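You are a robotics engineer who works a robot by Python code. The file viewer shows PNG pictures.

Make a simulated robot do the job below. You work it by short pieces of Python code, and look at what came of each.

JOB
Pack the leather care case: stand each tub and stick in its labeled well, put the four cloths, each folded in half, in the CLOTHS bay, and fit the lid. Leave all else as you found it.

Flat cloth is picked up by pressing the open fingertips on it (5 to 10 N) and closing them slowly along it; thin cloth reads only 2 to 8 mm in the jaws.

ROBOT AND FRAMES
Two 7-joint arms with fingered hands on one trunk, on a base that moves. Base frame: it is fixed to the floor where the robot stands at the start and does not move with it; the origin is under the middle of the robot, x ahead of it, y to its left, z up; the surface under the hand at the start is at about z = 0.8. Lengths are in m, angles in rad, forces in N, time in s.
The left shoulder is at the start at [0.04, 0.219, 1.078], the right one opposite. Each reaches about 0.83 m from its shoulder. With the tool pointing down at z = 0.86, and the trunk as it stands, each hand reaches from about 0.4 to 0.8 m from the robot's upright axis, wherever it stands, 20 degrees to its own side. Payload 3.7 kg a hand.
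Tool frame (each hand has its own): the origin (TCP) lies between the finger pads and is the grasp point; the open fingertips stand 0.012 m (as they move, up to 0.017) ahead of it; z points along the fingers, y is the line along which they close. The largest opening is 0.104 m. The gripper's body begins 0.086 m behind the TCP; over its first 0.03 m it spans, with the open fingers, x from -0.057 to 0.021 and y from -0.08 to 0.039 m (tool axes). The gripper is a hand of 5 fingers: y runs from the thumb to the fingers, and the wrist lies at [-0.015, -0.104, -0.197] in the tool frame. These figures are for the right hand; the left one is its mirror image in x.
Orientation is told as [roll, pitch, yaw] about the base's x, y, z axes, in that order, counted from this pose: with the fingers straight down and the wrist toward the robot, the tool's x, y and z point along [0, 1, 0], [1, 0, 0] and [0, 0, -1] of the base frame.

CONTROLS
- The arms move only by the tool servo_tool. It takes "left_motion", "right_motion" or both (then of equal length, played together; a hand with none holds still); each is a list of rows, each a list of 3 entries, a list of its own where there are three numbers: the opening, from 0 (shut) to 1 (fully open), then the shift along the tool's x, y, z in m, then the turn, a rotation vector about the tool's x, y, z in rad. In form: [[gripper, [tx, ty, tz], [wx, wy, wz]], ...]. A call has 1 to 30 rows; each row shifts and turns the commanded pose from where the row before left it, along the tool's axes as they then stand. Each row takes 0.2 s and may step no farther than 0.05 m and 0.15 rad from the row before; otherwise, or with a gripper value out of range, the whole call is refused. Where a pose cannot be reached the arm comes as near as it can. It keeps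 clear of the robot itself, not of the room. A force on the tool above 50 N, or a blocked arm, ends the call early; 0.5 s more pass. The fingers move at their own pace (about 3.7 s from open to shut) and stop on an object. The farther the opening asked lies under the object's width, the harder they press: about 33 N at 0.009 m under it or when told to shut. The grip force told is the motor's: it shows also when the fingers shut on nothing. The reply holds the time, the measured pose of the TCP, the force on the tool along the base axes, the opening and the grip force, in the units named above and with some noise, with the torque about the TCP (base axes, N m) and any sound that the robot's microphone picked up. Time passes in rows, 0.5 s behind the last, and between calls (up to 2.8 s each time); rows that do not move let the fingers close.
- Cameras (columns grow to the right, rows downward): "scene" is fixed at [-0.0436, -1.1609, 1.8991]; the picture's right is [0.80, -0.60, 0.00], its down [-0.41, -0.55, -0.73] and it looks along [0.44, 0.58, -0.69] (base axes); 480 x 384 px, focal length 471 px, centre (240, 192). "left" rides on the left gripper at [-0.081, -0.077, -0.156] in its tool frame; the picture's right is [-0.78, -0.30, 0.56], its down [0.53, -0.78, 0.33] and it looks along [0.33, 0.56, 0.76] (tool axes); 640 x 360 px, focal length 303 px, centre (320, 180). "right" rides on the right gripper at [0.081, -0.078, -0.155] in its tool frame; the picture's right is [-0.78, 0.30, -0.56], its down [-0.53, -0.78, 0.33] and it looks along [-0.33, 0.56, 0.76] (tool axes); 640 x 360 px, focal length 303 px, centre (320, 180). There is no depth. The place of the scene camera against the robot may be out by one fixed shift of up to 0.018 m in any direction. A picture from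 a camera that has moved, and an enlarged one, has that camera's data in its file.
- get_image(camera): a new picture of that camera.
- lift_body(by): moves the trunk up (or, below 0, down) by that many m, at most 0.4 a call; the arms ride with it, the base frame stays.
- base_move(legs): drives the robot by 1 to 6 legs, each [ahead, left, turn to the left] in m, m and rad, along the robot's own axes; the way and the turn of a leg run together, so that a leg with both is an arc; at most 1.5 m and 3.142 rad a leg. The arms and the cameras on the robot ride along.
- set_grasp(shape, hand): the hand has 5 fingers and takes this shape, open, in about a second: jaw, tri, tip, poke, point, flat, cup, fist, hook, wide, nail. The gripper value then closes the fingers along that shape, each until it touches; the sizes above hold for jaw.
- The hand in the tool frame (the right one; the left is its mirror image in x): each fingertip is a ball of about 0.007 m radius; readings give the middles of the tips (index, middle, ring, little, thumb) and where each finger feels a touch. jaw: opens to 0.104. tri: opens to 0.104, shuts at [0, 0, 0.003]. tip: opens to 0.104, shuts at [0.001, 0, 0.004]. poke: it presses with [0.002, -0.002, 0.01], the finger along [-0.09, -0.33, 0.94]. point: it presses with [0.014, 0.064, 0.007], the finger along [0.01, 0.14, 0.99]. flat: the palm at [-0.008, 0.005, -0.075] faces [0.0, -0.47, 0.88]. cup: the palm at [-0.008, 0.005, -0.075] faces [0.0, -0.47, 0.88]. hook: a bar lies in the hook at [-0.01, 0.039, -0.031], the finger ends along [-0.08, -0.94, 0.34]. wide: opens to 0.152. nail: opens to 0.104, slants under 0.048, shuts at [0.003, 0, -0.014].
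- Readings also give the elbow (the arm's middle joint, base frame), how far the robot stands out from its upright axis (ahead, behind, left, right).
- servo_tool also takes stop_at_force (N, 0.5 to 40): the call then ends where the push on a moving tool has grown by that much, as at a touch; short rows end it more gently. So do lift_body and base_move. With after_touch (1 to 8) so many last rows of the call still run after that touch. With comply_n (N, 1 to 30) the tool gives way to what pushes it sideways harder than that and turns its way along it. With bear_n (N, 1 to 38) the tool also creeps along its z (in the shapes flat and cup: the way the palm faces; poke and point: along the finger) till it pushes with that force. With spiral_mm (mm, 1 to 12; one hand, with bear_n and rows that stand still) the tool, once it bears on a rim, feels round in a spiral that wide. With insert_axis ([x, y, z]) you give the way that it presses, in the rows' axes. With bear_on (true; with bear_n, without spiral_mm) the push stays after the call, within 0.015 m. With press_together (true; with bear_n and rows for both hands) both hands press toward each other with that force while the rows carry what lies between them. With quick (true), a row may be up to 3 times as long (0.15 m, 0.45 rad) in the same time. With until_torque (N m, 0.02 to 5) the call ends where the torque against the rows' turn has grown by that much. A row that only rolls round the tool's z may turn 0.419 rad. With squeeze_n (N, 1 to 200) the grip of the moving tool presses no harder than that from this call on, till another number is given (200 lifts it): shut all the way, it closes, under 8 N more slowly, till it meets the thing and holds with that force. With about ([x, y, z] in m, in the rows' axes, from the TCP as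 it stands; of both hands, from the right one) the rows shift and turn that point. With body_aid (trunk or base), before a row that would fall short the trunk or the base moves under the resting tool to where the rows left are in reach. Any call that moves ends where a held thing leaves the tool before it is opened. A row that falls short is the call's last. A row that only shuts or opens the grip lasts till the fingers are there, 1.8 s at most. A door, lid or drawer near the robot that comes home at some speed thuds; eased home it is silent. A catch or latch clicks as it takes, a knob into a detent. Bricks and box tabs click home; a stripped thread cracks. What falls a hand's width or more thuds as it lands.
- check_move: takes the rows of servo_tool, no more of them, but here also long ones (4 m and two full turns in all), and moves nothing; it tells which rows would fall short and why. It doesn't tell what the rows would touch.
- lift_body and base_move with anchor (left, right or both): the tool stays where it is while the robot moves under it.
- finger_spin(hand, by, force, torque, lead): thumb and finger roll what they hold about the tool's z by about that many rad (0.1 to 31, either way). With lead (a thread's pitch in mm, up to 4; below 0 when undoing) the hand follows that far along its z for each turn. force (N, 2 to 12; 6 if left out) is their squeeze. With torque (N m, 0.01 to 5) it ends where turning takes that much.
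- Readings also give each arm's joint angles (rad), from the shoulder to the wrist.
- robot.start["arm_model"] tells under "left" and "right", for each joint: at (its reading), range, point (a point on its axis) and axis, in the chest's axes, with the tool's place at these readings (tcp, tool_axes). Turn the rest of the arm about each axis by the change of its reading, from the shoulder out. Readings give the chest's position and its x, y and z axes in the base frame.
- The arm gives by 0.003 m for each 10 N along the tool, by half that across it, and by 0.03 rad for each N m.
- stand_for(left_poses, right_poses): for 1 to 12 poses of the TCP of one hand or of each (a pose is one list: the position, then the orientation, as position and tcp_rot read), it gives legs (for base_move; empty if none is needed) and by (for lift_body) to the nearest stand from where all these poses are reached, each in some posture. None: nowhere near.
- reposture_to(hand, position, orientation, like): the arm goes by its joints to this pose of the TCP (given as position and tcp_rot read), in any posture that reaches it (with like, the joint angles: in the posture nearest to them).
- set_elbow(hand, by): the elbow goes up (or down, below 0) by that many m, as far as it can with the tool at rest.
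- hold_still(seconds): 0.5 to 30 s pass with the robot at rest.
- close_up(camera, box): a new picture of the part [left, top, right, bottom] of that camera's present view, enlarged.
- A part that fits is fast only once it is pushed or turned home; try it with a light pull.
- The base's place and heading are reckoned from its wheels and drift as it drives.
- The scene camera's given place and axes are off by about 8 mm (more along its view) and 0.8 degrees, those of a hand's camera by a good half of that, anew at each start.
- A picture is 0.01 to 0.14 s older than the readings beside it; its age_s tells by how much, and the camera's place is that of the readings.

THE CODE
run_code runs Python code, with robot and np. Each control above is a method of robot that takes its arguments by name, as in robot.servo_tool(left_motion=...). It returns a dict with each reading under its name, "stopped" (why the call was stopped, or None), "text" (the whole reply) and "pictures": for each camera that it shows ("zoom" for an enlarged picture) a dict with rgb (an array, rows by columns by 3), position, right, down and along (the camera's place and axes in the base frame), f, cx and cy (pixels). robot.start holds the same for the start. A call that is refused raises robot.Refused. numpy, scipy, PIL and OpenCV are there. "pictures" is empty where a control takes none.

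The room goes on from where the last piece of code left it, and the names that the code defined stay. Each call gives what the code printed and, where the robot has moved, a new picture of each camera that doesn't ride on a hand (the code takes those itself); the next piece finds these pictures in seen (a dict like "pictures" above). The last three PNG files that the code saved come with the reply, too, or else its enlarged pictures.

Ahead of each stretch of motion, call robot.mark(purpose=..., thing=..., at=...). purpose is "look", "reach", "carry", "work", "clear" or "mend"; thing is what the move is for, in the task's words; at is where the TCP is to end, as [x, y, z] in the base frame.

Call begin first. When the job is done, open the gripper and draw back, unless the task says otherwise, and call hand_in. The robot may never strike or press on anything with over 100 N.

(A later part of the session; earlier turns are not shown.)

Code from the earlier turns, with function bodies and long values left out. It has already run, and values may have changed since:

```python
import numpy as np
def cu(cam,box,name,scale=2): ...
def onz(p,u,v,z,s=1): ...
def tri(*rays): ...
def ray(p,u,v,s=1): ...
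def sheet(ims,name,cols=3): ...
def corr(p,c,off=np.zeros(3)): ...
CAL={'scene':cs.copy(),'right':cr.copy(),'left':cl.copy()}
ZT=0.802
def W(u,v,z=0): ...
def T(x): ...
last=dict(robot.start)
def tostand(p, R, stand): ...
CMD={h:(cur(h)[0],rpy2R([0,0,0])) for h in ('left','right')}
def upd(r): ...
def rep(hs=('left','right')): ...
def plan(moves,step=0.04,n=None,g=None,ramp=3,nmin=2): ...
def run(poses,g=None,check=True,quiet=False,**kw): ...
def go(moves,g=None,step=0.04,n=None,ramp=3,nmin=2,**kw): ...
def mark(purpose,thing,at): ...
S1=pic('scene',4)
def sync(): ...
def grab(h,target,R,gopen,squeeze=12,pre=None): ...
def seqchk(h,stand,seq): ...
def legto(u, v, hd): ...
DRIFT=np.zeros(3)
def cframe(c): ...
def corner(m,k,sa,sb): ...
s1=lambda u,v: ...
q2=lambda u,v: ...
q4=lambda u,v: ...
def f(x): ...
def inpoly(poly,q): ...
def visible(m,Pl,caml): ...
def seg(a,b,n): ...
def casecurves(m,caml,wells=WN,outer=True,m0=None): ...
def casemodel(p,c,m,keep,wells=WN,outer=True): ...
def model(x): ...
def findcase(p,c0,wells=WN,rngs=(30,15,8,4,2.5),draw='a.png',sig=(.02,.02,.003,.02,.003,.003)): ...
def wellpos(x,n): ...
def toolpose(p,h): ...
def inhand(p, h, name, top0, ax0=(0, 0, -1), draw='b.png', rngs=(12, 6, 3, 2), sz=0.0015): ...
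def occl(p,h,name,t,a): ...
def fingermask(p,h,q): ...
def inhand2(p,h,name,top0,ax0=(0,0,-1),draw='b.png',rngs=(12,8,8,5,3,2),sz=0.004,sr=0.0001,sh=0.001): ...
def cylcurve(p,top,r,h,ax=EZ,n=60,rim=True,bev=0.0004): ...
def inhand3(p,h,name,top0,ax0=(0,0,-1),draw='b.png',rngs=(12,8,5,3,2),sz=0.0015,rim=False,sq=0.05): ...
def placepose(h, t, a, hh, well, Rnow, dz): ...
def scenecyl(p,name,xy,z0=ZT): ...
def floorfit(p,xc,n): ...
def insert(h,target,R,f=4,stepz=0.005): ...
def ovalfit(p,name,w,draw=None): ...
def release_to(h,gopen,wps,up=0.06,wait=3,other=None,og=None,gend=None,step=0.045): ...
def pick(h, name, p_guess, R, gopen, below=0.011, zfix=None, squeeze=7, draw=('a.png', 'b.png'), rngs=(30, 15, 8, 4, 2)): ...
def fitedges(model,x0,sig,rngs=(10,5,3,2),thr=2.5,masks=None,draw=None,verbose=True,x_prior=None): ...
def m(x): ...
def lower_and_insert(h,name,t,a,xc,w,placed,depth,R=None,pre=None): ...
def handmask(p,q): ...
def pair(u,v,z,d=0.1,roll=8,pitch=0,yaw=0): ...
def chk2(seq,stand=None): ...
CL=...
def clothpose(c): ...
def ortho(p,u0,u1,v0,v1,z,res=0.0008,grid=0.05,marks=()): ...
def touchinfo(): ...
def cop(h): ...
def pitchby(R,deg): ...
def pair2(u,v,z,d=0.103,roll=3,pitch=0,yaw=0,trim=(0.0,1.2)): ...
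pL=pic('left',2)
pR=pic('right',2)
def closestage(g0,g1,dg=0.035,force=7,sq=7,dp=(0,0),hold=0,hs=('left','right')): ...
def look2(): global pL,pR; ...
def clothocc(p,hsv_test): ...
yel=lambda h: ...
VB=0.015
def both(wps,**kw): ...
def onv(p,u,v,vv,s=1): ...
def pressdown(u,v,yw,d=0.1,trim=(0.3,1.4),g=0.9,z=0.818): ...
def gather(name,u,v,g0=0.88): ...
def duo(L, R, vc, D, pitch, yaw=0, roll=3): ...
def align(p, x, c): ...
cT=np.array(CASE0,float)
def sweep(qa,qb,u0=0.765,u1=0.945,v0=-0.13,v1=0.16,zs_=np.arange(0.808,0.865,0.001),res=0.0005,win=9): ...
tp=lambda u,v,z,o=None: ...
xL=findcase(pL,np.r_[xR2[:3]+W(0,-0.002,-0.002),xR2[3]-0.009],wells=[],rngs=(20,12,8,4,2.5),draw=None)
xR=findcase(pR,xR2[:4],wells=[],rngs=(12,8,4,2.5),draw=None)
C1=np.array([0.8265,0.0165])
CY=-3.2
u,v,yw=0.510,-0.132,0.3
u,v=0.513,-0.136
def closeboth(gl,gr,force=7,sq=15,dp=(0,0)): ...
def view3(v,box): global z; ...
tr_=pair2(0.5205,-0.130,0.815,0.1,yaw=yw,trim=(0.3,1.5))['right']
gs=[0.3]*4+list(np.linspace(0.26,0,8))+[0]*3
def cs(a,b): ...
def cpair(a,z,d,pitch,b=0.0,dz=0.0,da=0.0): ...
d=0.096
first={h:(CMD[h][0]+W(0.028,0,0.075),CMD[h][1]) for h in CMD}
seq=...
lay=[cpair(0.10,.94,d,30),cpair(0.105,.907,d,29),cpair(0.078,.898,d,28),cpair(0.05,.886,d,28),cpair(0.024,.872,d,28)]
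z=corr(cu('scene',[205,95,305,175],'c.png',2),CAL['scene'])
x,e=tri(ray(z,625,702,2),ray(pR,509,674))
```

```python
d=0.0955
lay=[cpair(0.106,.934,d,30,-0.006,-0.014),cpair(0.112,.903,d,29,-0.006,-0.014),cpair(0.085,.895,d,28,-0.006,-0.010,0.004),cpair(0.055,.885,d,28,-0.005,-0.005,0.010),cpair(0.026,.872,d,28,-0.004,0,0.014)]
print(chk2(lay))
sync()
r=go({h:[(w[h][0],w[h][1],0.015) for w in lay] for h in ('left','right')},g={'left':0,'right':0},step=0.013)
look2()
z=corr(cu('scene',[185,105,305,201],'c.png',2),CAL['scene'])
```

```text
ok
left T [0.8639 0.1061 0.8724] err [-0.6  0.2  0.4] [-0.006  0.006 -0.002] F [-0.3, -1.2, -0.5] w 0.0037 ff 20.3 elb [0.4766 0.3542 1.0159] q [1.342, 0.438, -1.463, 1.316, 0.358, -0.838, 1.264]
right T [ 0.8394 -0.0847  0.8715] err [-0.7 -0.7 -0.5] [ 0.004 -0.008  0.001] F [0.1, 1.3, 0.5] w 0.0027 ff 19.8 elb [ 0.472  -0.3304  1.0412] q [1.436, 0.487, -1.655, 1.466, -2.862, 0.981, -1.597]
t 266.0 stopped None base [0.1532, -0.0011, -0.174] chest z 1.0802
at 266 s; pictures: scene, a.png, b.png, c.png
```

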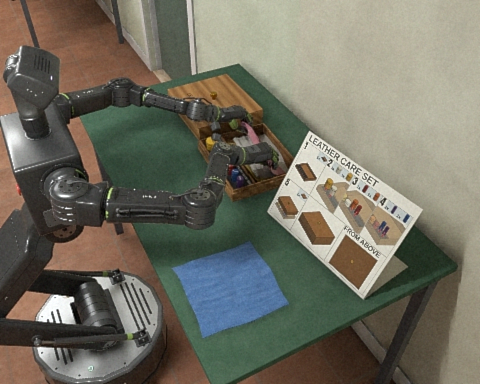

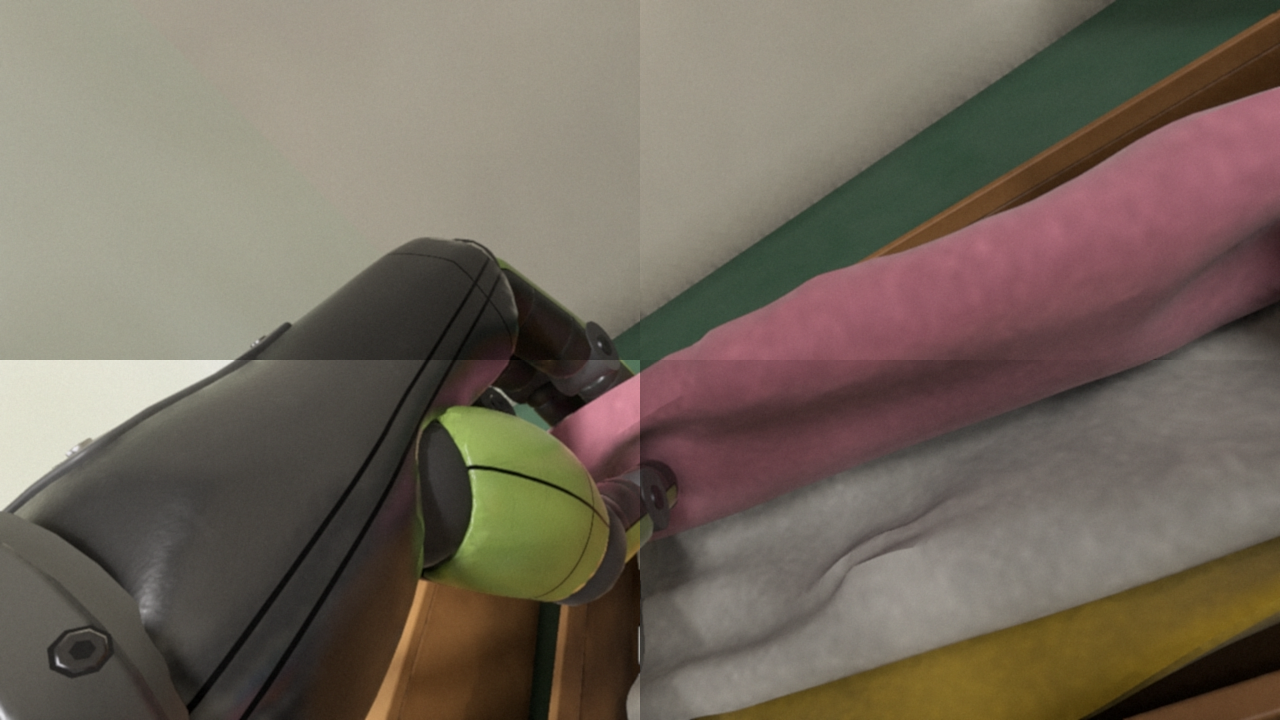

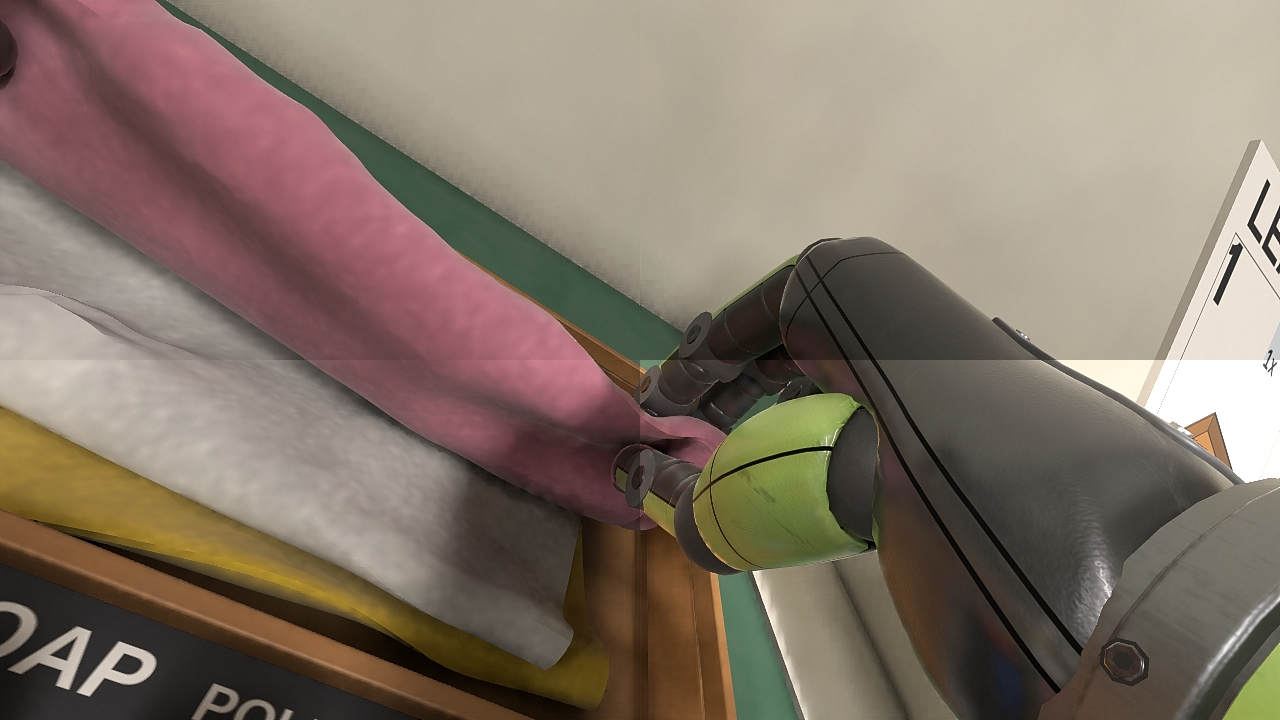

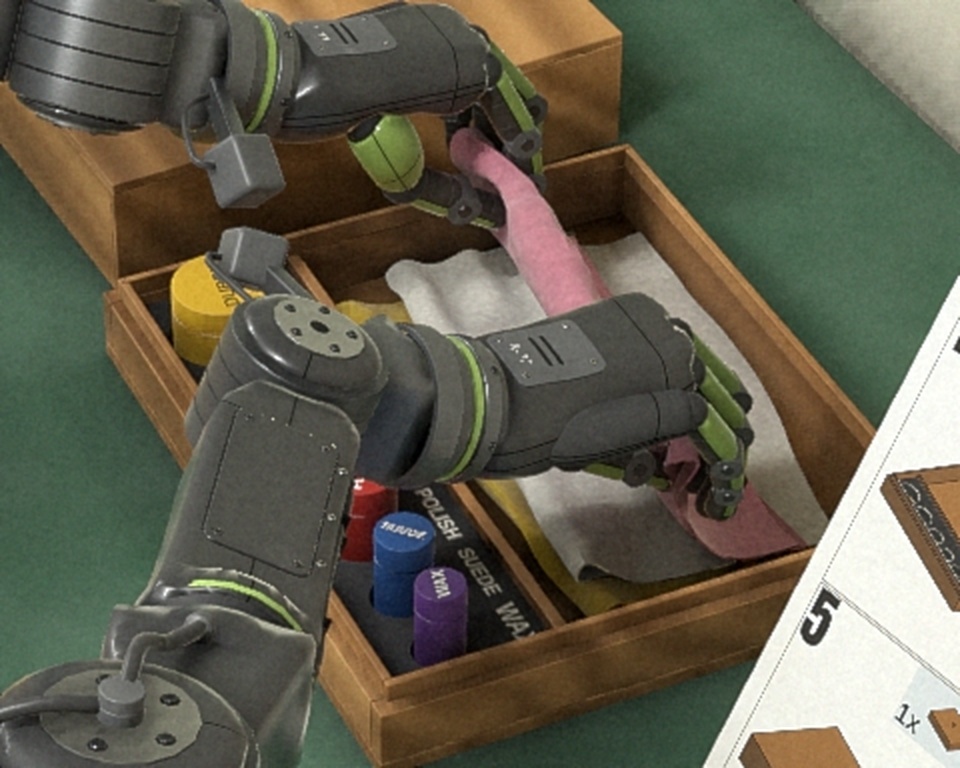

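```python
def toc(P):
    t=T(P); c,s=np.cos(np.radians(CY)),np.sin(np.radians(CY)); du,dv=t[0]-C1[0],t[1]-C1[1]; return np.array([c*du+s*dv,-s*du+c*dv,t[2]])
z1=corr(cu('scene',[240,120,280,152],'a.png',2),CAL['scene']); z2=corr(cu('scene',[255,150,295,182],'b.png',2),CAL['scene'])
for nm,px in [('hem L',(574,238)),('hem L2',(605,292)),('hem R',(800,546)),('hem R2',(755,492)),('white TL',(638,233)),('white TR',(828,535))]:
    print(nm,[toc(onz(z,px[0]/2,px[1]/2,zz)).round(3).tolist() for zz in (0.82,0.83,0.84)])
```

```text
hem L [[0.088, 0.127, 0.82], [0.081, 0.115, 0.83], [0.075, 0.103, 0.84]]
hem L2 [[0.082, 0.082, 0.82], [0.076, 0.07, 0.83], [0.07, 0.059, 0.84]]
hem R [[0.078, -0.119, 0.82], [0.072, -0.129, 0.83], [0.066, -0.138, 0.84]]
hem R2 [[0.077, -0.078, 0.82], [0.071, -0.088, 0.83], [0.065, -0.098, 0.84]]
white TL [[0.118, 0.118, 0.82], [0.111, 0.106, 0.83], [0.105, 0.094, 0.84]]
white TR [[0.093, -0.117, 0.82], [0.086, -0.127, 0.83], [0.08, -0.137, 0.84]]
at 266 s; pictures: a.png, b.png
```

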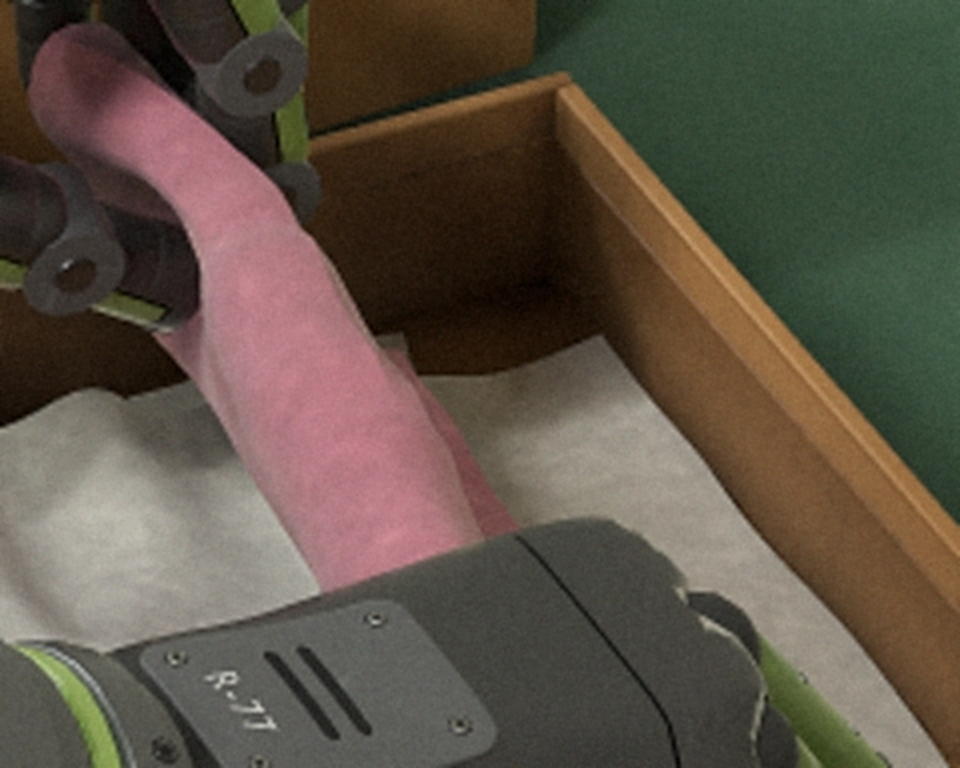

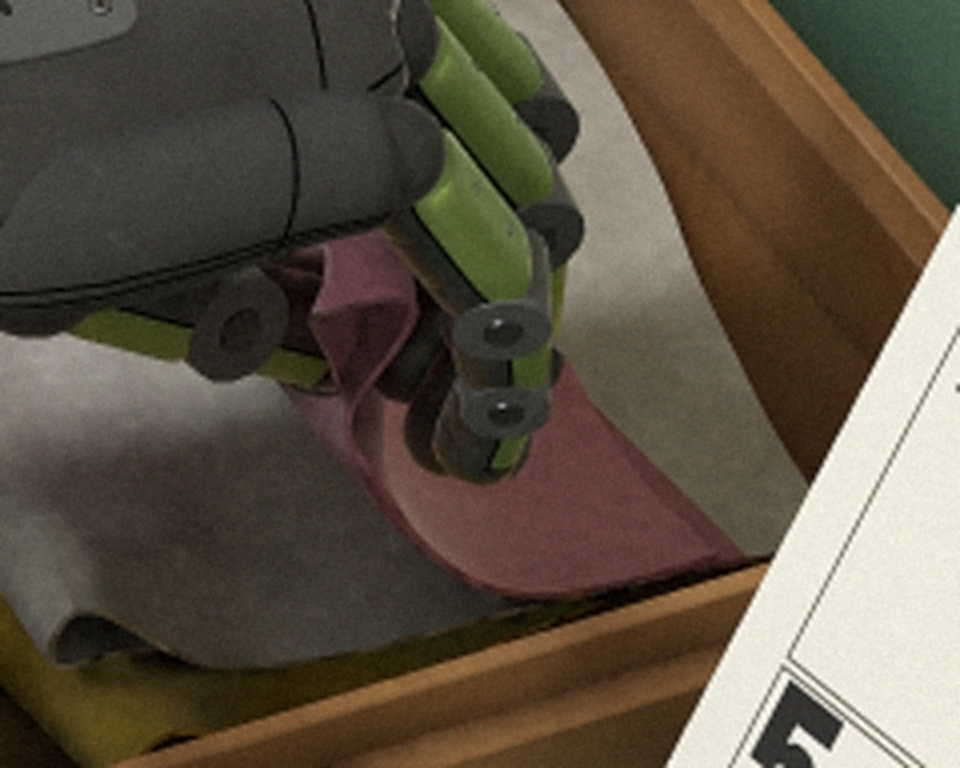

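```python
sync()
e=cpair(0.036,.866,d,28,-0.004,0,0.014)
r=go({h:[e[h]] for h in e},g={'left':0,'right':0},step=0.005,ramp=2,quiet=True)
mark('clear','pink cloth',W(0.76,VB,0.94))
w1=cpair(0.0,.874,d,27,-0.004,0,0.008); w2=pair2(.765,VB-0.003,.94,0.099,3,20)
P=plan({h:[(w1[h][0],w1[h][1],0.02),w2[h]] for h in e},step=0.02)
P={h:[CMD[h]]*4+P[h] for h in P}
r=run(P,{'left':0.32,'right':0.32})
look2()
sheet([ortho(p,0.74,0.98,-0.15,0.18,0.835,0.0005) for p in (pL,pR)],'c.png',2)
```

```text
left T [0.7644 0.1112 0.9399] err [-0.5  0.3 -0.1] [ 0.006 -0.003  0.005] F [-0.2, -0.3, 0.1] w 0.0333 ff 0.1 elb [0.4637 0.3948 1.056 ] q [1.471, 0.576, -1.407, 1.751, 0.59, -1.272, 1.265]
right T [ 0.7655 -0.0882  0.9406] err [ 0.3 -1.3  0.6] [-0.003  0.004 -0.006] F [-0.4, -0.4, 0.3] w 0.0347 ff 0.0 elb [ 0.4544 -0.3689  1.091 ] q [1.613, 0.625, -1.6, 1.768, -2.506, 1.166, -1.77]
t 272.0 stopped None base [0.1532, -0.0011, -0.174] chest z 1.0794
at 272 s; pictures: scene, a.png, b.png, c.png
```

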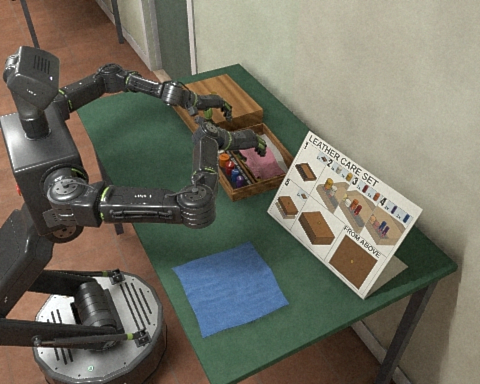

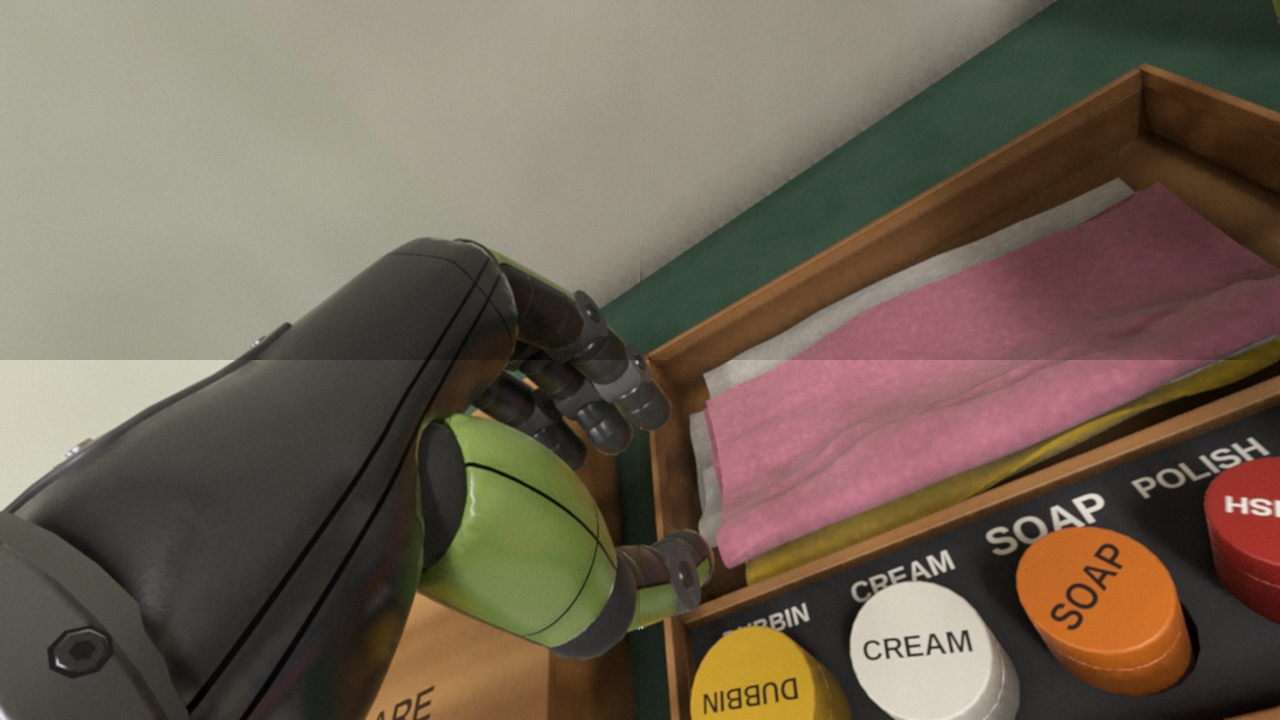

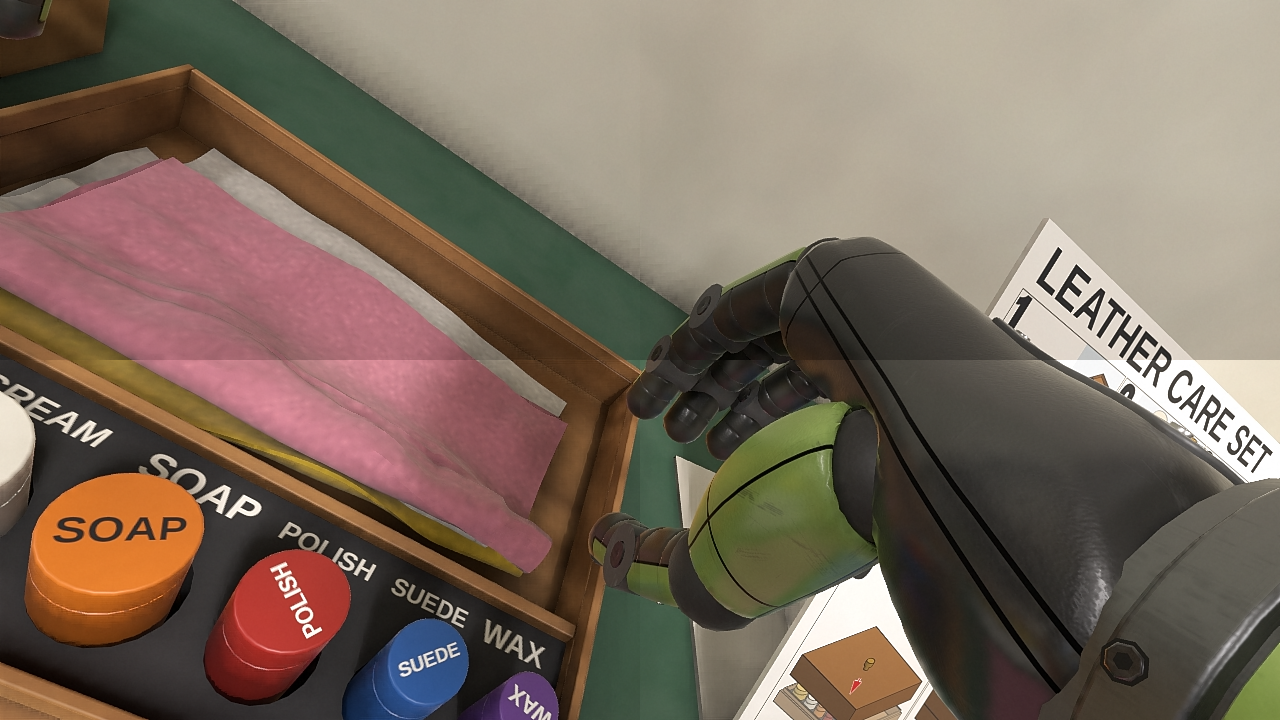

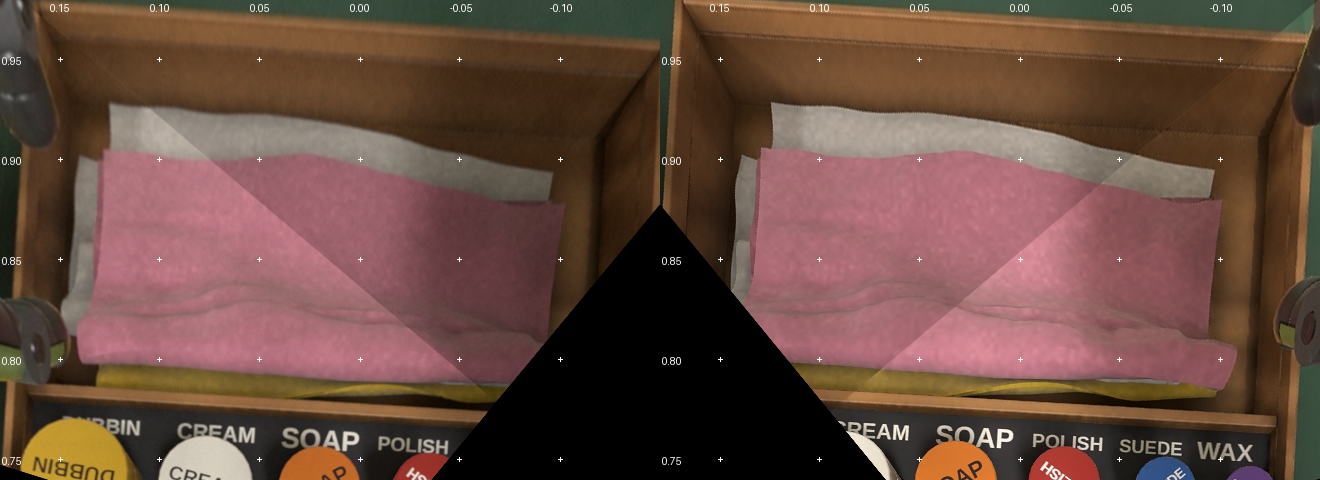

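```python
xL=findcase(pL,xL[:4],wells=[],rngs=(12,8,4,2.5),draw=None); xR=findcase(pR,xR[:4],wells=[],rngs=(12,8,4,2.5),draw=None)
print('L',T(xL[:3]),np.degrees(xL[3])+9.8,'R',T(xR[:3]),np.degrees(xR[3])+9.8)
qL=align(pL,xL,cT); qR=align(pR,xR,cT)
H,C=sweep(qL,qR,zs_=np.arange(0.81,0.875,0.001))
us=np.arange(0.78,0.94,0.01)
print('a     '+' '.join('%5.2f'%(u-0.8166) for u in us))
for v_ in np.arange(0.13,-0.11,-0.03):
    j=int((0.16-v_)/0.0005)
    print('%5.2f '%v_+' '.join(('%5d'%round(H[int((0.945-u)/0.0005),j]*1000) if C[int((0.945-u)/0.0005),j]>0.55 else '    .') for u in us))
cm=[T([*a,0]) for a in CL['blue']]; print(np.round(cm,4))
SB=(0.135,-0.31,0,0)
u,v,yw=0.515,-0.431,-3
print(chk2([pair2(.53,v,.88,0.102,yaw=yw),pair2(u,v,.808,0.1,yaw=yw,trim=(0.3,1.0)),pair2(u+0.025,v,.89,0.1,yaw=yw),pair2(0.56,v+0.06,0.975,0.097)],SB))
sheet([ortho(S1,0.33,0.70,v-.19,v+.19,ZT+0.002,0.0006,marks=cm)],'a.png',1)
```

```text
fit n 78 inl 78 med 0.14 x [ 0.8175 -0.1248  0.7981 -0.233   0.0011  0.0003] sd [0.0003 0.0003 0.0004 0.0024 0.0025 0.002 ]
  quality 1.0
fit n 66 inl 54 med 0.22 x [ 0.8173 -0.1229  0.8019 -0.2285  0.0008  0.001 ] sd [0.0002 0.0004 0.0004 0.0025 0.0027 0.0028]
  quality 0.66
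L [0.8268 0.0162 0.7981] -3.552586537841515 R [0.8263 0.018  0.8019] -3.292820803019886
a     -0.04 -0.03 -0.02 -0.01  0.00  0.01  0.02  0.03  0.04  0.05  0.06  0.07  0.08  0.09  0.10  0.11
 0.13     .     .     .     .   827   827   828   829   829   829   827   826   823     .   815   815
 0.10   848   824   815   834   825   825   828   828   828   825     .     .     .     .     .     .
 0.07   822   810   810   838   833   828   820   810     .     .     .     .   838     .     .   816
 0.04   822   822   811     .     .   831     .     .   871   863   855   848   839   832   819   813
 0.01   820   821   812     .     .   815   810     .   870   863   854   846   838   830   822   814
-0.02   821   815   811     .     .     .     .     .     .     .     .     .     .     .     .     .
-0.05   818   810   859   839   827     .     .     .     .     .     .     .     .     .     .     .
-0.08     .   810     .     .     .     .     .     .     .     .     .     .     .     .     .     .
[[ 0.3937 -0.2977  0.    ]
 [ 0.3809 -0.5446  0.    ]
 [ 0.6307 -0.561   0.    ]
 [ 0.6443 -0.312   0.    ]]
ok
at 272 s; pictures: scene, a.png
```

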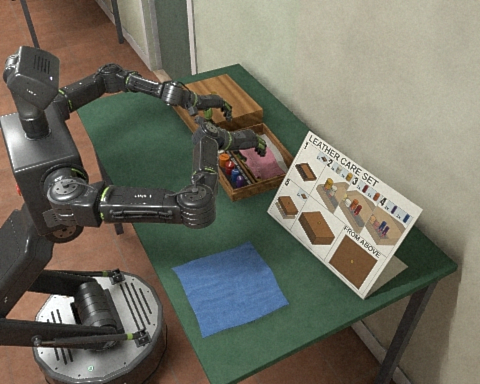

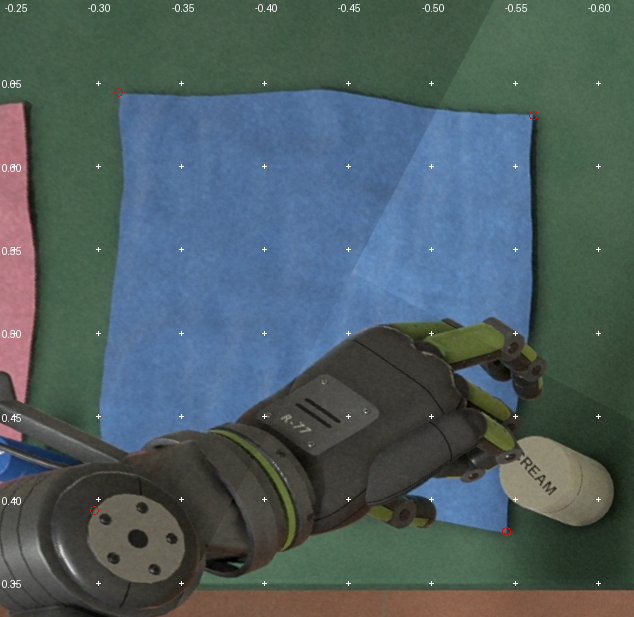

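```python
mark('reach','blue cloth',W(u,v,0.812))
hv=pair2(.53,v,.885,0.102,yaw=yw); hv={h:tostand(*hv[h],SB) for h in hv}
seq=[pair2(.665,-0.035,.935,0.102,3,8,-1),hv]
r=both(seq,g={'left':0.9,'right':0.9},step=0.035)
leg=legto(*SB[:3]); print(leg,DRIFT)
r=upd(robot.base_move(legs=[leg])); sync(); rep()
look2()
z=corr(cu('scene',[160,225,310,345],'a.png',2),CAL['scene'])
sheet([ortho(p,0.35,0.68,v-.17,v+.17,ZT+0.002,0.0006,marks=cm) for p in (pL,pR,z)],'c.png')
```

```text
left T [0.5519 0.0028 0.885 ] err [ 0.1 -1.9 -0. ] [-0.007 -0.    -0.001] F [0.3, -0.2, -0.3] w 0.0945 ff 0.2 elb [0.4912 0.3235 1.0378] q [1.422, 0.333, -1.428, 2.136, 0.843, -1.745, 1.644]
right T [ 0.5399 -0.1989  0.8854] err [-0.2  0.2  0.4] [0.002 0.001 0.004] F [-0.3, -0.4, 0.7] w 0.0945 ff 0.0 elb [ 0.317  -0.4892  1.0831] q [1.593, 1.206, -1.592, 2.456, -2.206, 1.356, -1.756]
t 275.4 stopped None base [0.1532, -0.0011, -0.174] chest z 1.0799
[-0.015656300007540997, -0.33501578861021253, 0.0029577333045556764] [0. 0. 0.]
left T [ 0.5336 -0.3323  0.8852] err [0. 0. 0.] [0. 0. 0.] F [0.3, 0.0, -0.3] w 0.0945 ff 0.1 elb [ 0.4758 -0.0113  1.0391] q [1.424, 0.332, -1.428, 2.136, 0.845, -1.749, 1.644]
right T [ 0.5214 -0.5341  0.8851] err [0. 0. 0.] [0. 0. 0.] F [-0.6, -0.6, 0.7] w 0.0945 ff 0.1 elb [ 0.2963 -0.8217  1.083 ] q [1.592, 1.206, -1.593, 2.452, -2.206, 1.354, -1.758]
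t 278.2 stopped None base [0.0734, -0.3272, -0.176] chest z 1.08
at 278 s; pictures: scene, b.png, a.png, c.png
```

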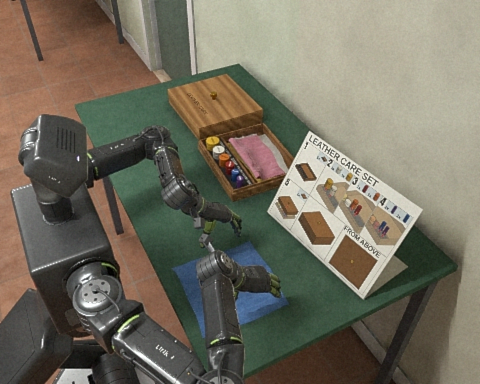

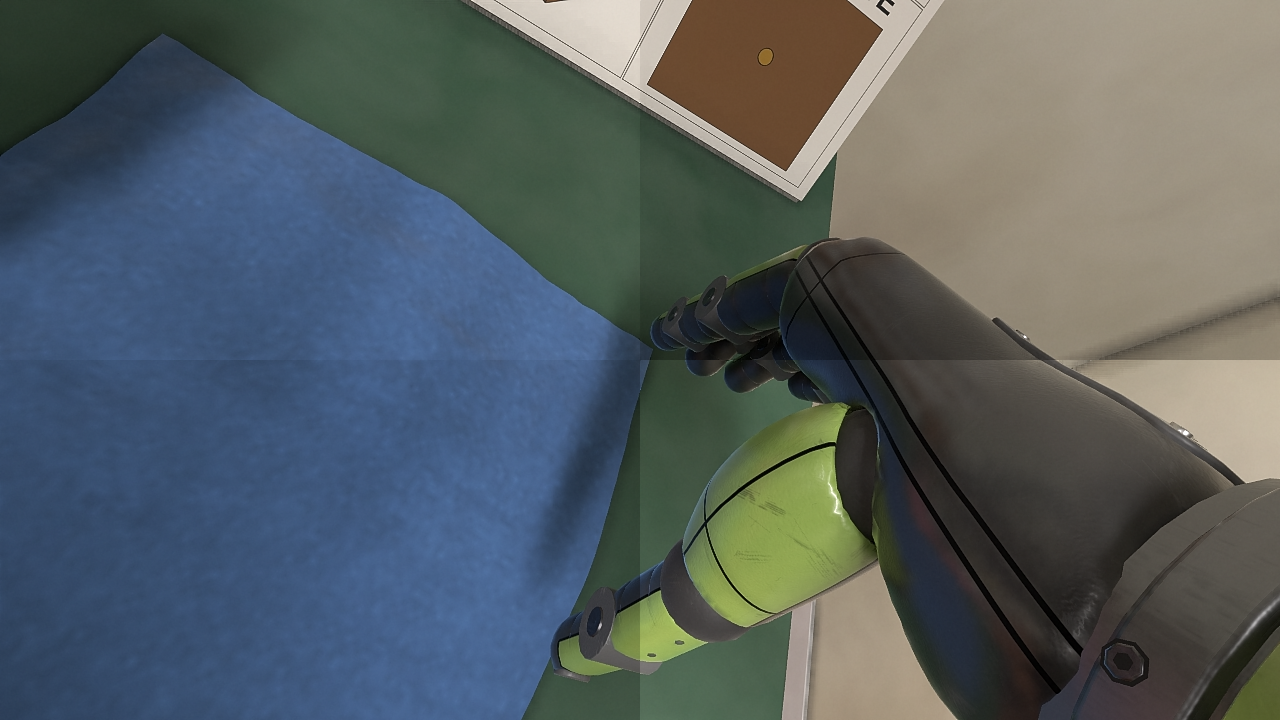

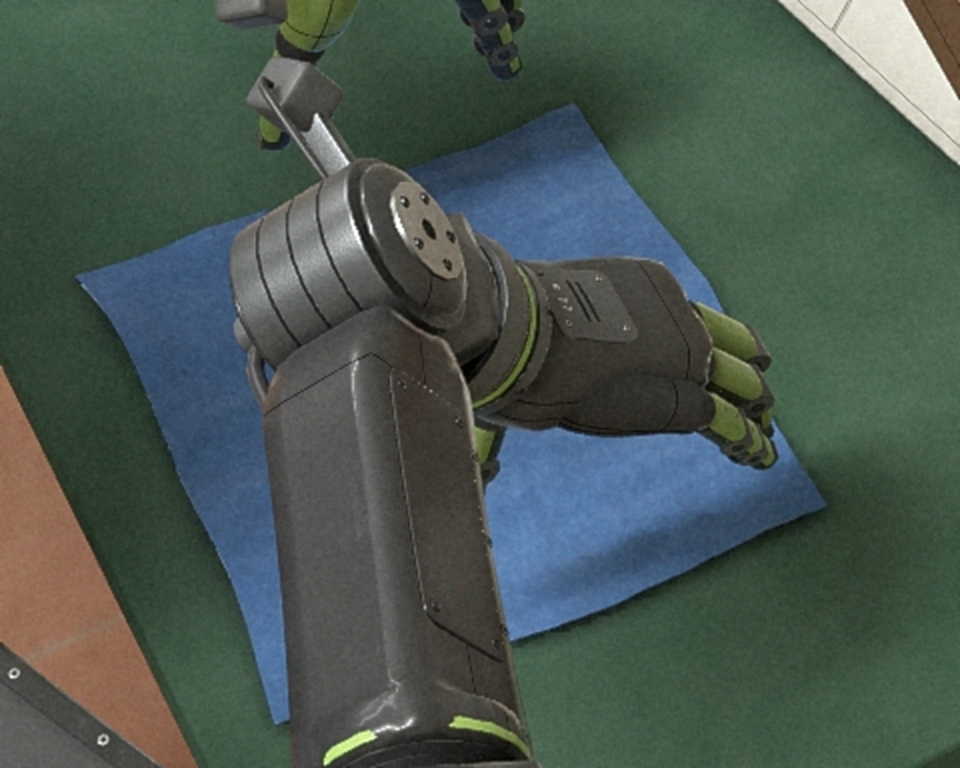

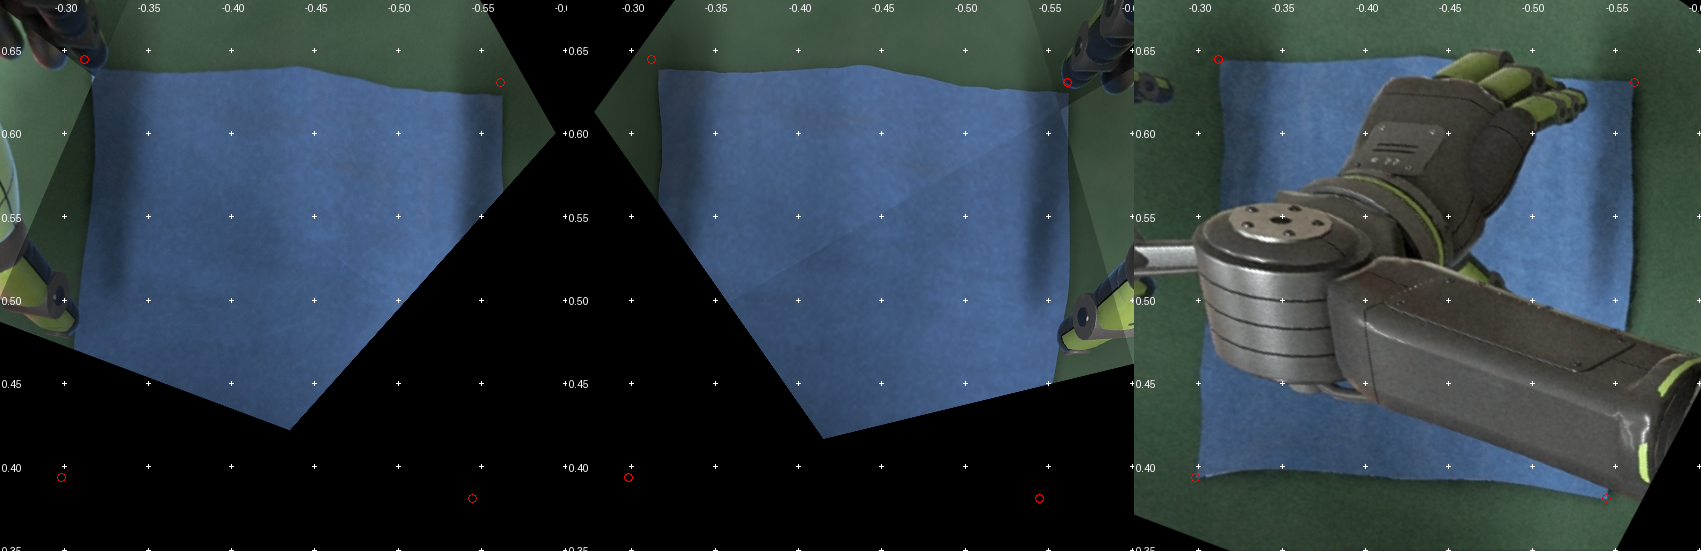

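```python
u,v,yw=0.5135,-0.436,-3.6
tg=pair2(u,v,0.817,0.099,yaw=yw,trim=(0.3,1.0)); r=both([tg],g={'left':0.9,'right':0.9},step=0.022,quiet=True)
mark('work','blue cloth',W(u,v,0.812))
sync(); r=run({h:[CMD[h]]*6 for h in tg},bear_n=7)
for h in ('left','right'): print(h,cop(h),last[h+'_tcp_rot'])
touchinfo()
```

```text
left T [ 0.5196 -0.3371  0.8112] err [0. 0. 0.] [0. 0. 0.] F [-1.3, 2.2, 7.2] w 0.0932 ff 0.0 elb [ 0.4665 -0.0157  0.9921] q [1.279, 0.319, -1.574, 2.136, 0.621, -1.695, 1.712]
right T [ 0.5074 -0.5343  0.8126] err [0. 0. 0.] [0. 0. 0.] F [-0.3, -0.9, 6.9] w 0.0942 ff 0.0 elb [ 0.2922 -0.8222  1.0529] q [1.382, 1.208, -1.7, 2.457, -2.515, 1.271, -1.642]
t 281.4 stopped None base [0.0734, -0.3273, -0.176] chest z 1.0798
left (array([42. ,  4.2]), array([-1.3,  2.2,  7.2]), array([ 0.  , -0.29,  0.05])) [-0.056, -0.016, -0.229]
right (array([-13.4,   3.4]), array([-0.3, -0.9,  6.9]), array([ 0.03,  0.09, -0.05])) [0.056, -0.019, -0.237]
left tips [-0.0061, 0.0541, 0.0039] [0.0103, 0.0546, 0.0039] [-0.0007, -0.0553, 0.0019] touch None meanF [-0.18, 1.03, 4.74]
right tips [0.0072, 0.0537, 0.0037] [-0.0106, 0.0535, 0.0043] [0.0006, -0.0551, 0.0036] touch None meanF [-0.42, -0.65, 4.87]
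at 281 s; pictures: scene
```

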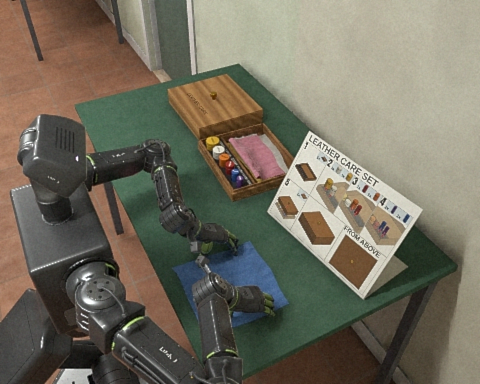

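```python
gs=[0.9]*2+list(np.linspace(0.86,0.44,10))
r=closeboth(gs,gs,force=7,dp=(1.0,0))
view3(v,[160,225,310,345])
```

```text
left T [ 0.5232 -0.3375  0.8111] err [0. 0. 0.] [0. 0. 0.] F [5.2, -0.7, 8.4] w 0.034 ff 0.9 elb [ 0.4665 -0.0157  0.9909] q [1.278, 0.318, -1.58, 2.138, 0.597, -1.696, 1.712]
right T [ 0.51   -0.5342  0.814 ] err [0. 0. 0.] [0. 0. 0.] F [2.9, -0.6, 7.1] w 0.0483 ff 2.1 elb [ 0.2942 -0.8219  1.0541] q [1.386, 1.204, -1.693, 2.456, -2.506, 1.276, -1.649]
t 287.7 stopped None base [0.0734, -0.3273, -0.176] chest z 1.0799
left (array([9. , 2.4]), array([ 5.2, -0.7,  8.4]), array([ 0.  , -0.13, -0.07])) [-0.054, -0.035, -0.23]
right (array([-17.6,   3.5]), array([ 2.9, -0.6,  7.1]), array([ 0.04,  0.09, -0.01])) [0.052, -0.017, -0.234]
left tips [-0.0058, 0.0232, 0.0028] [0.0111, 0.0279, 0.0047] [0.0009, -0.0182, 0.0025] touch None meanF [1.2, -0.14, 6.64]
right tips [0.0061, 0.0289, 0.0039] [-0.0109, 0.03, 0.0042] [-0.0006, -0.0342, 0.003] touch None meanF [0.78, -0.5, 7.22]
at 288 s; pictures: scene, b.png, a.png, c.png
```

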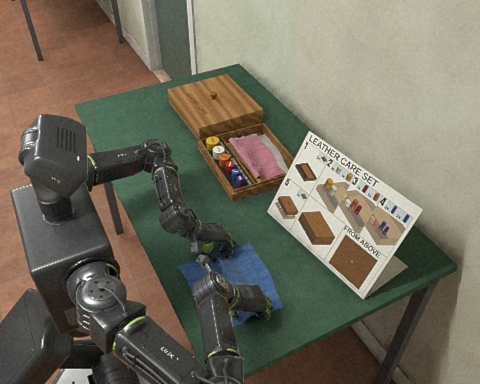

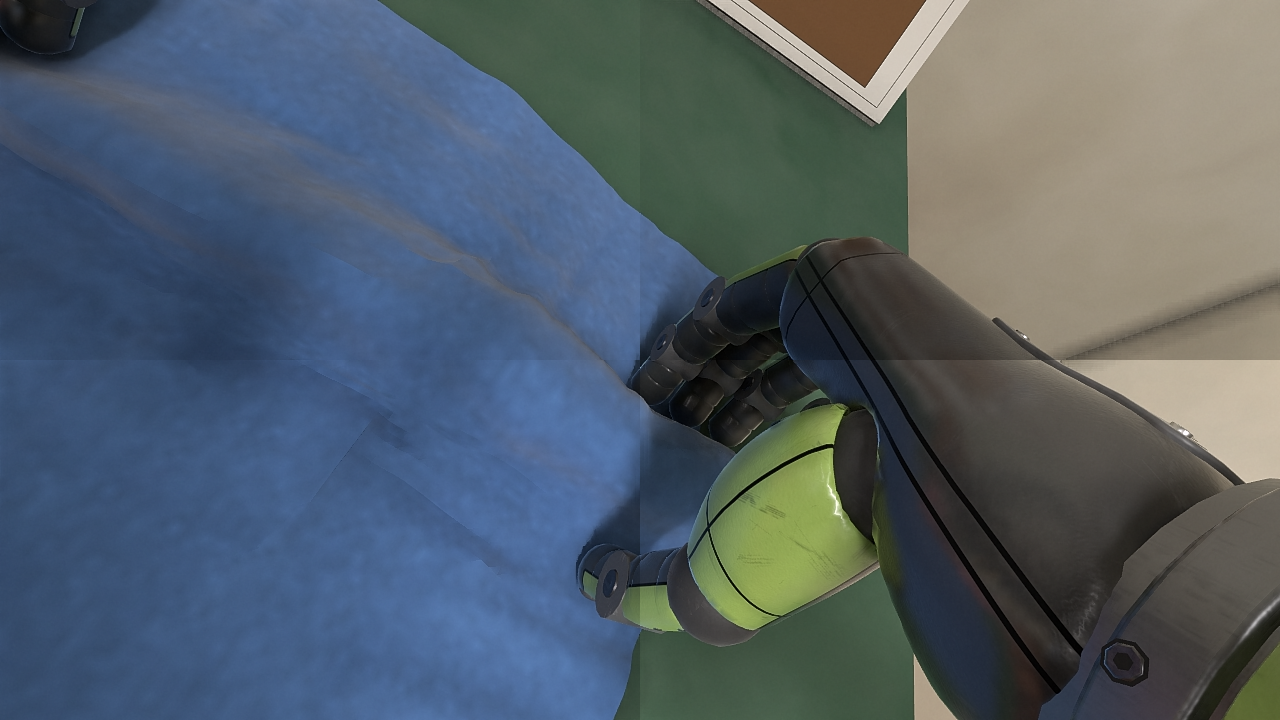

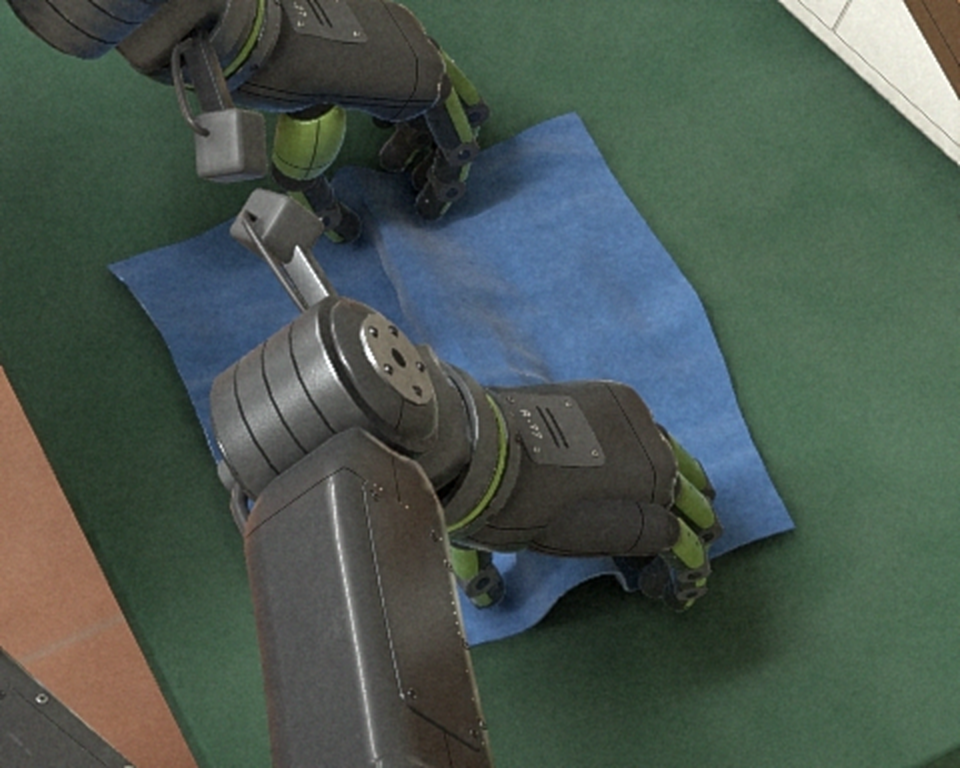

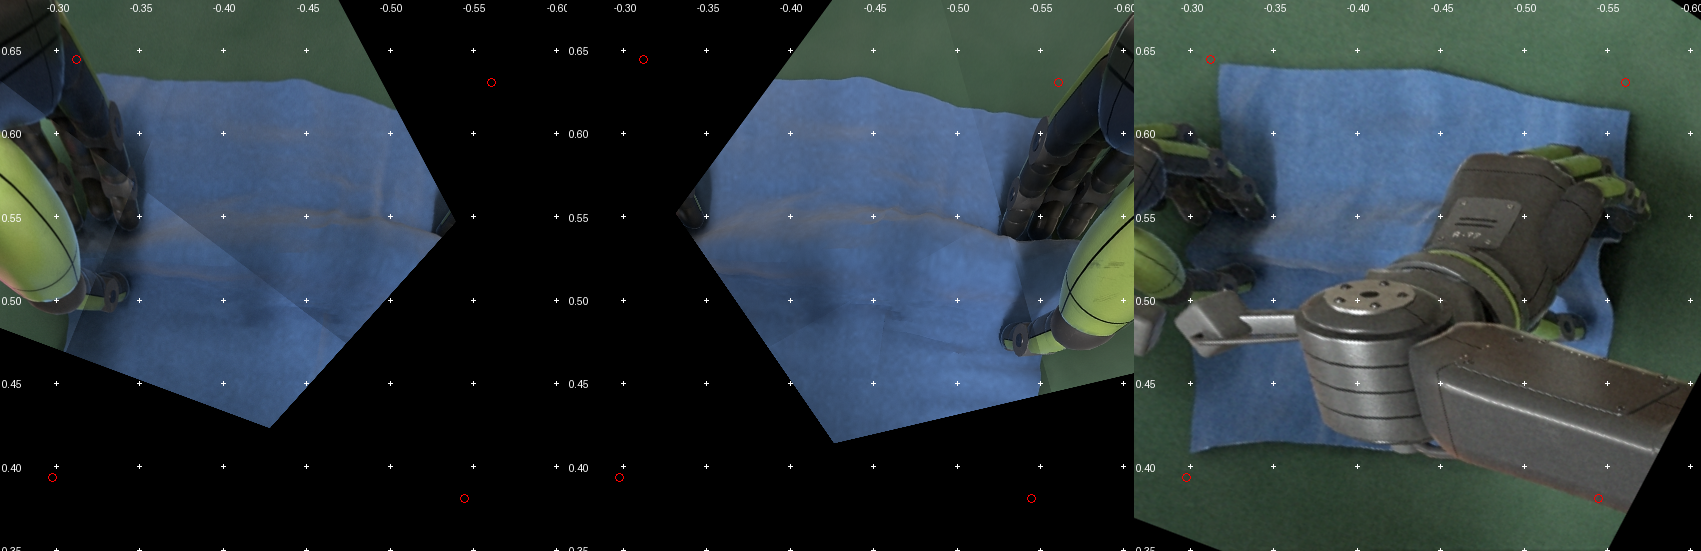

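```python
sync()
p0,R0_=CMD['left']
tl_=pair2(0.5165,v,0.822,0.099,yaw=yw,trim=(1.3,1.0))['left']
print(T(tl_[0]))
ps=[(p0+[0,0,0.006],R0_),(p0+[0,0,0.012],R0_)]+[(tl_[0]+[0,0,0.003],tl_[1])]*5+[(tl_[0]-[0,0,0.003],tl_[1])]
r=run({'left':ps},{'left':[0.36,0.36]+[0.82]*6})
touchinfo()
sync(); tl_=pair2(0.5165,v,0.815,0.099,yaw=yw,trim=(1.3,1.0))['left']
r=run({'left':[tl_]*6},{'left':0.82},bear_n=7,check=False)
print(cop('left'),last['left_tcp_rot']); touchinfo()
view3(v,[160,225,310,345])
```

```text
[ 0.5227 -0.3372  0.822 ]
left T [ 0.5195 -0.3365  0.8152] err [-3.1  1.2 -3.8] [ 0.     0.009 -0.007] F [0.8, -0.4, 0.1] w 0.0874 ff 0.0 elb [ 0.4663 -0.0149  0.992 ] q [1.279, 0.323, -1.56, 2.147, 0.63, -1.702, 1.696]
t 289.9 stopped None base [0.0734, -0.3273, -0.176] chest z 1.0798
left tips [-0.0057, 0.0488, 0.0043] [0.0112, 0.0493, 0.003] [0.0001, -0.0505, 0.0031] touch None meanF None
right tips [0.0054, 0.0211, 0.0037] [-0.0109, 0.0237, 0.0037] [0.0014, -0.0228, 0.002] touch None meanF None
left T [ 0.5226 -0.3382  0.811 ] err [0. 0. 0.] [0. 0. 0.] F [-0.4, 0.5, 6.0] w 0.0813 ff 1.0 elb [ 0.4657 -0.0171  0.9901] q [1.272, 0.314, -1.566, 2.128, 0.613, -1.7, 1.7]
t 291.6 stopped None base [0.0734, -0.3273, -0.176] chest z 1.0798
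(array([-20.6,   5.7]), array([-0.4,  0.5,  6. ]), array([ 0.06,  0.12, -0.01])) [-0.053, -0.019, -0.229]
left tips [-0.0058, 0.0461, 0.0036] [0.0113, 0.0485, 0.0024] [-0.0001, -0.051, 0.0034] touch None meanF [-0.7, 1.16, 5.78]
right tips [0.0054, 0.0211, 0.0037] [-0.0109, 0.0237, 0.0037] [0.0007, -0.0211, 0.002] touch None meanF [2.56, -1.03, 5.65]
at 292 s; pictures: scene, b.png, a.png, c.png
```

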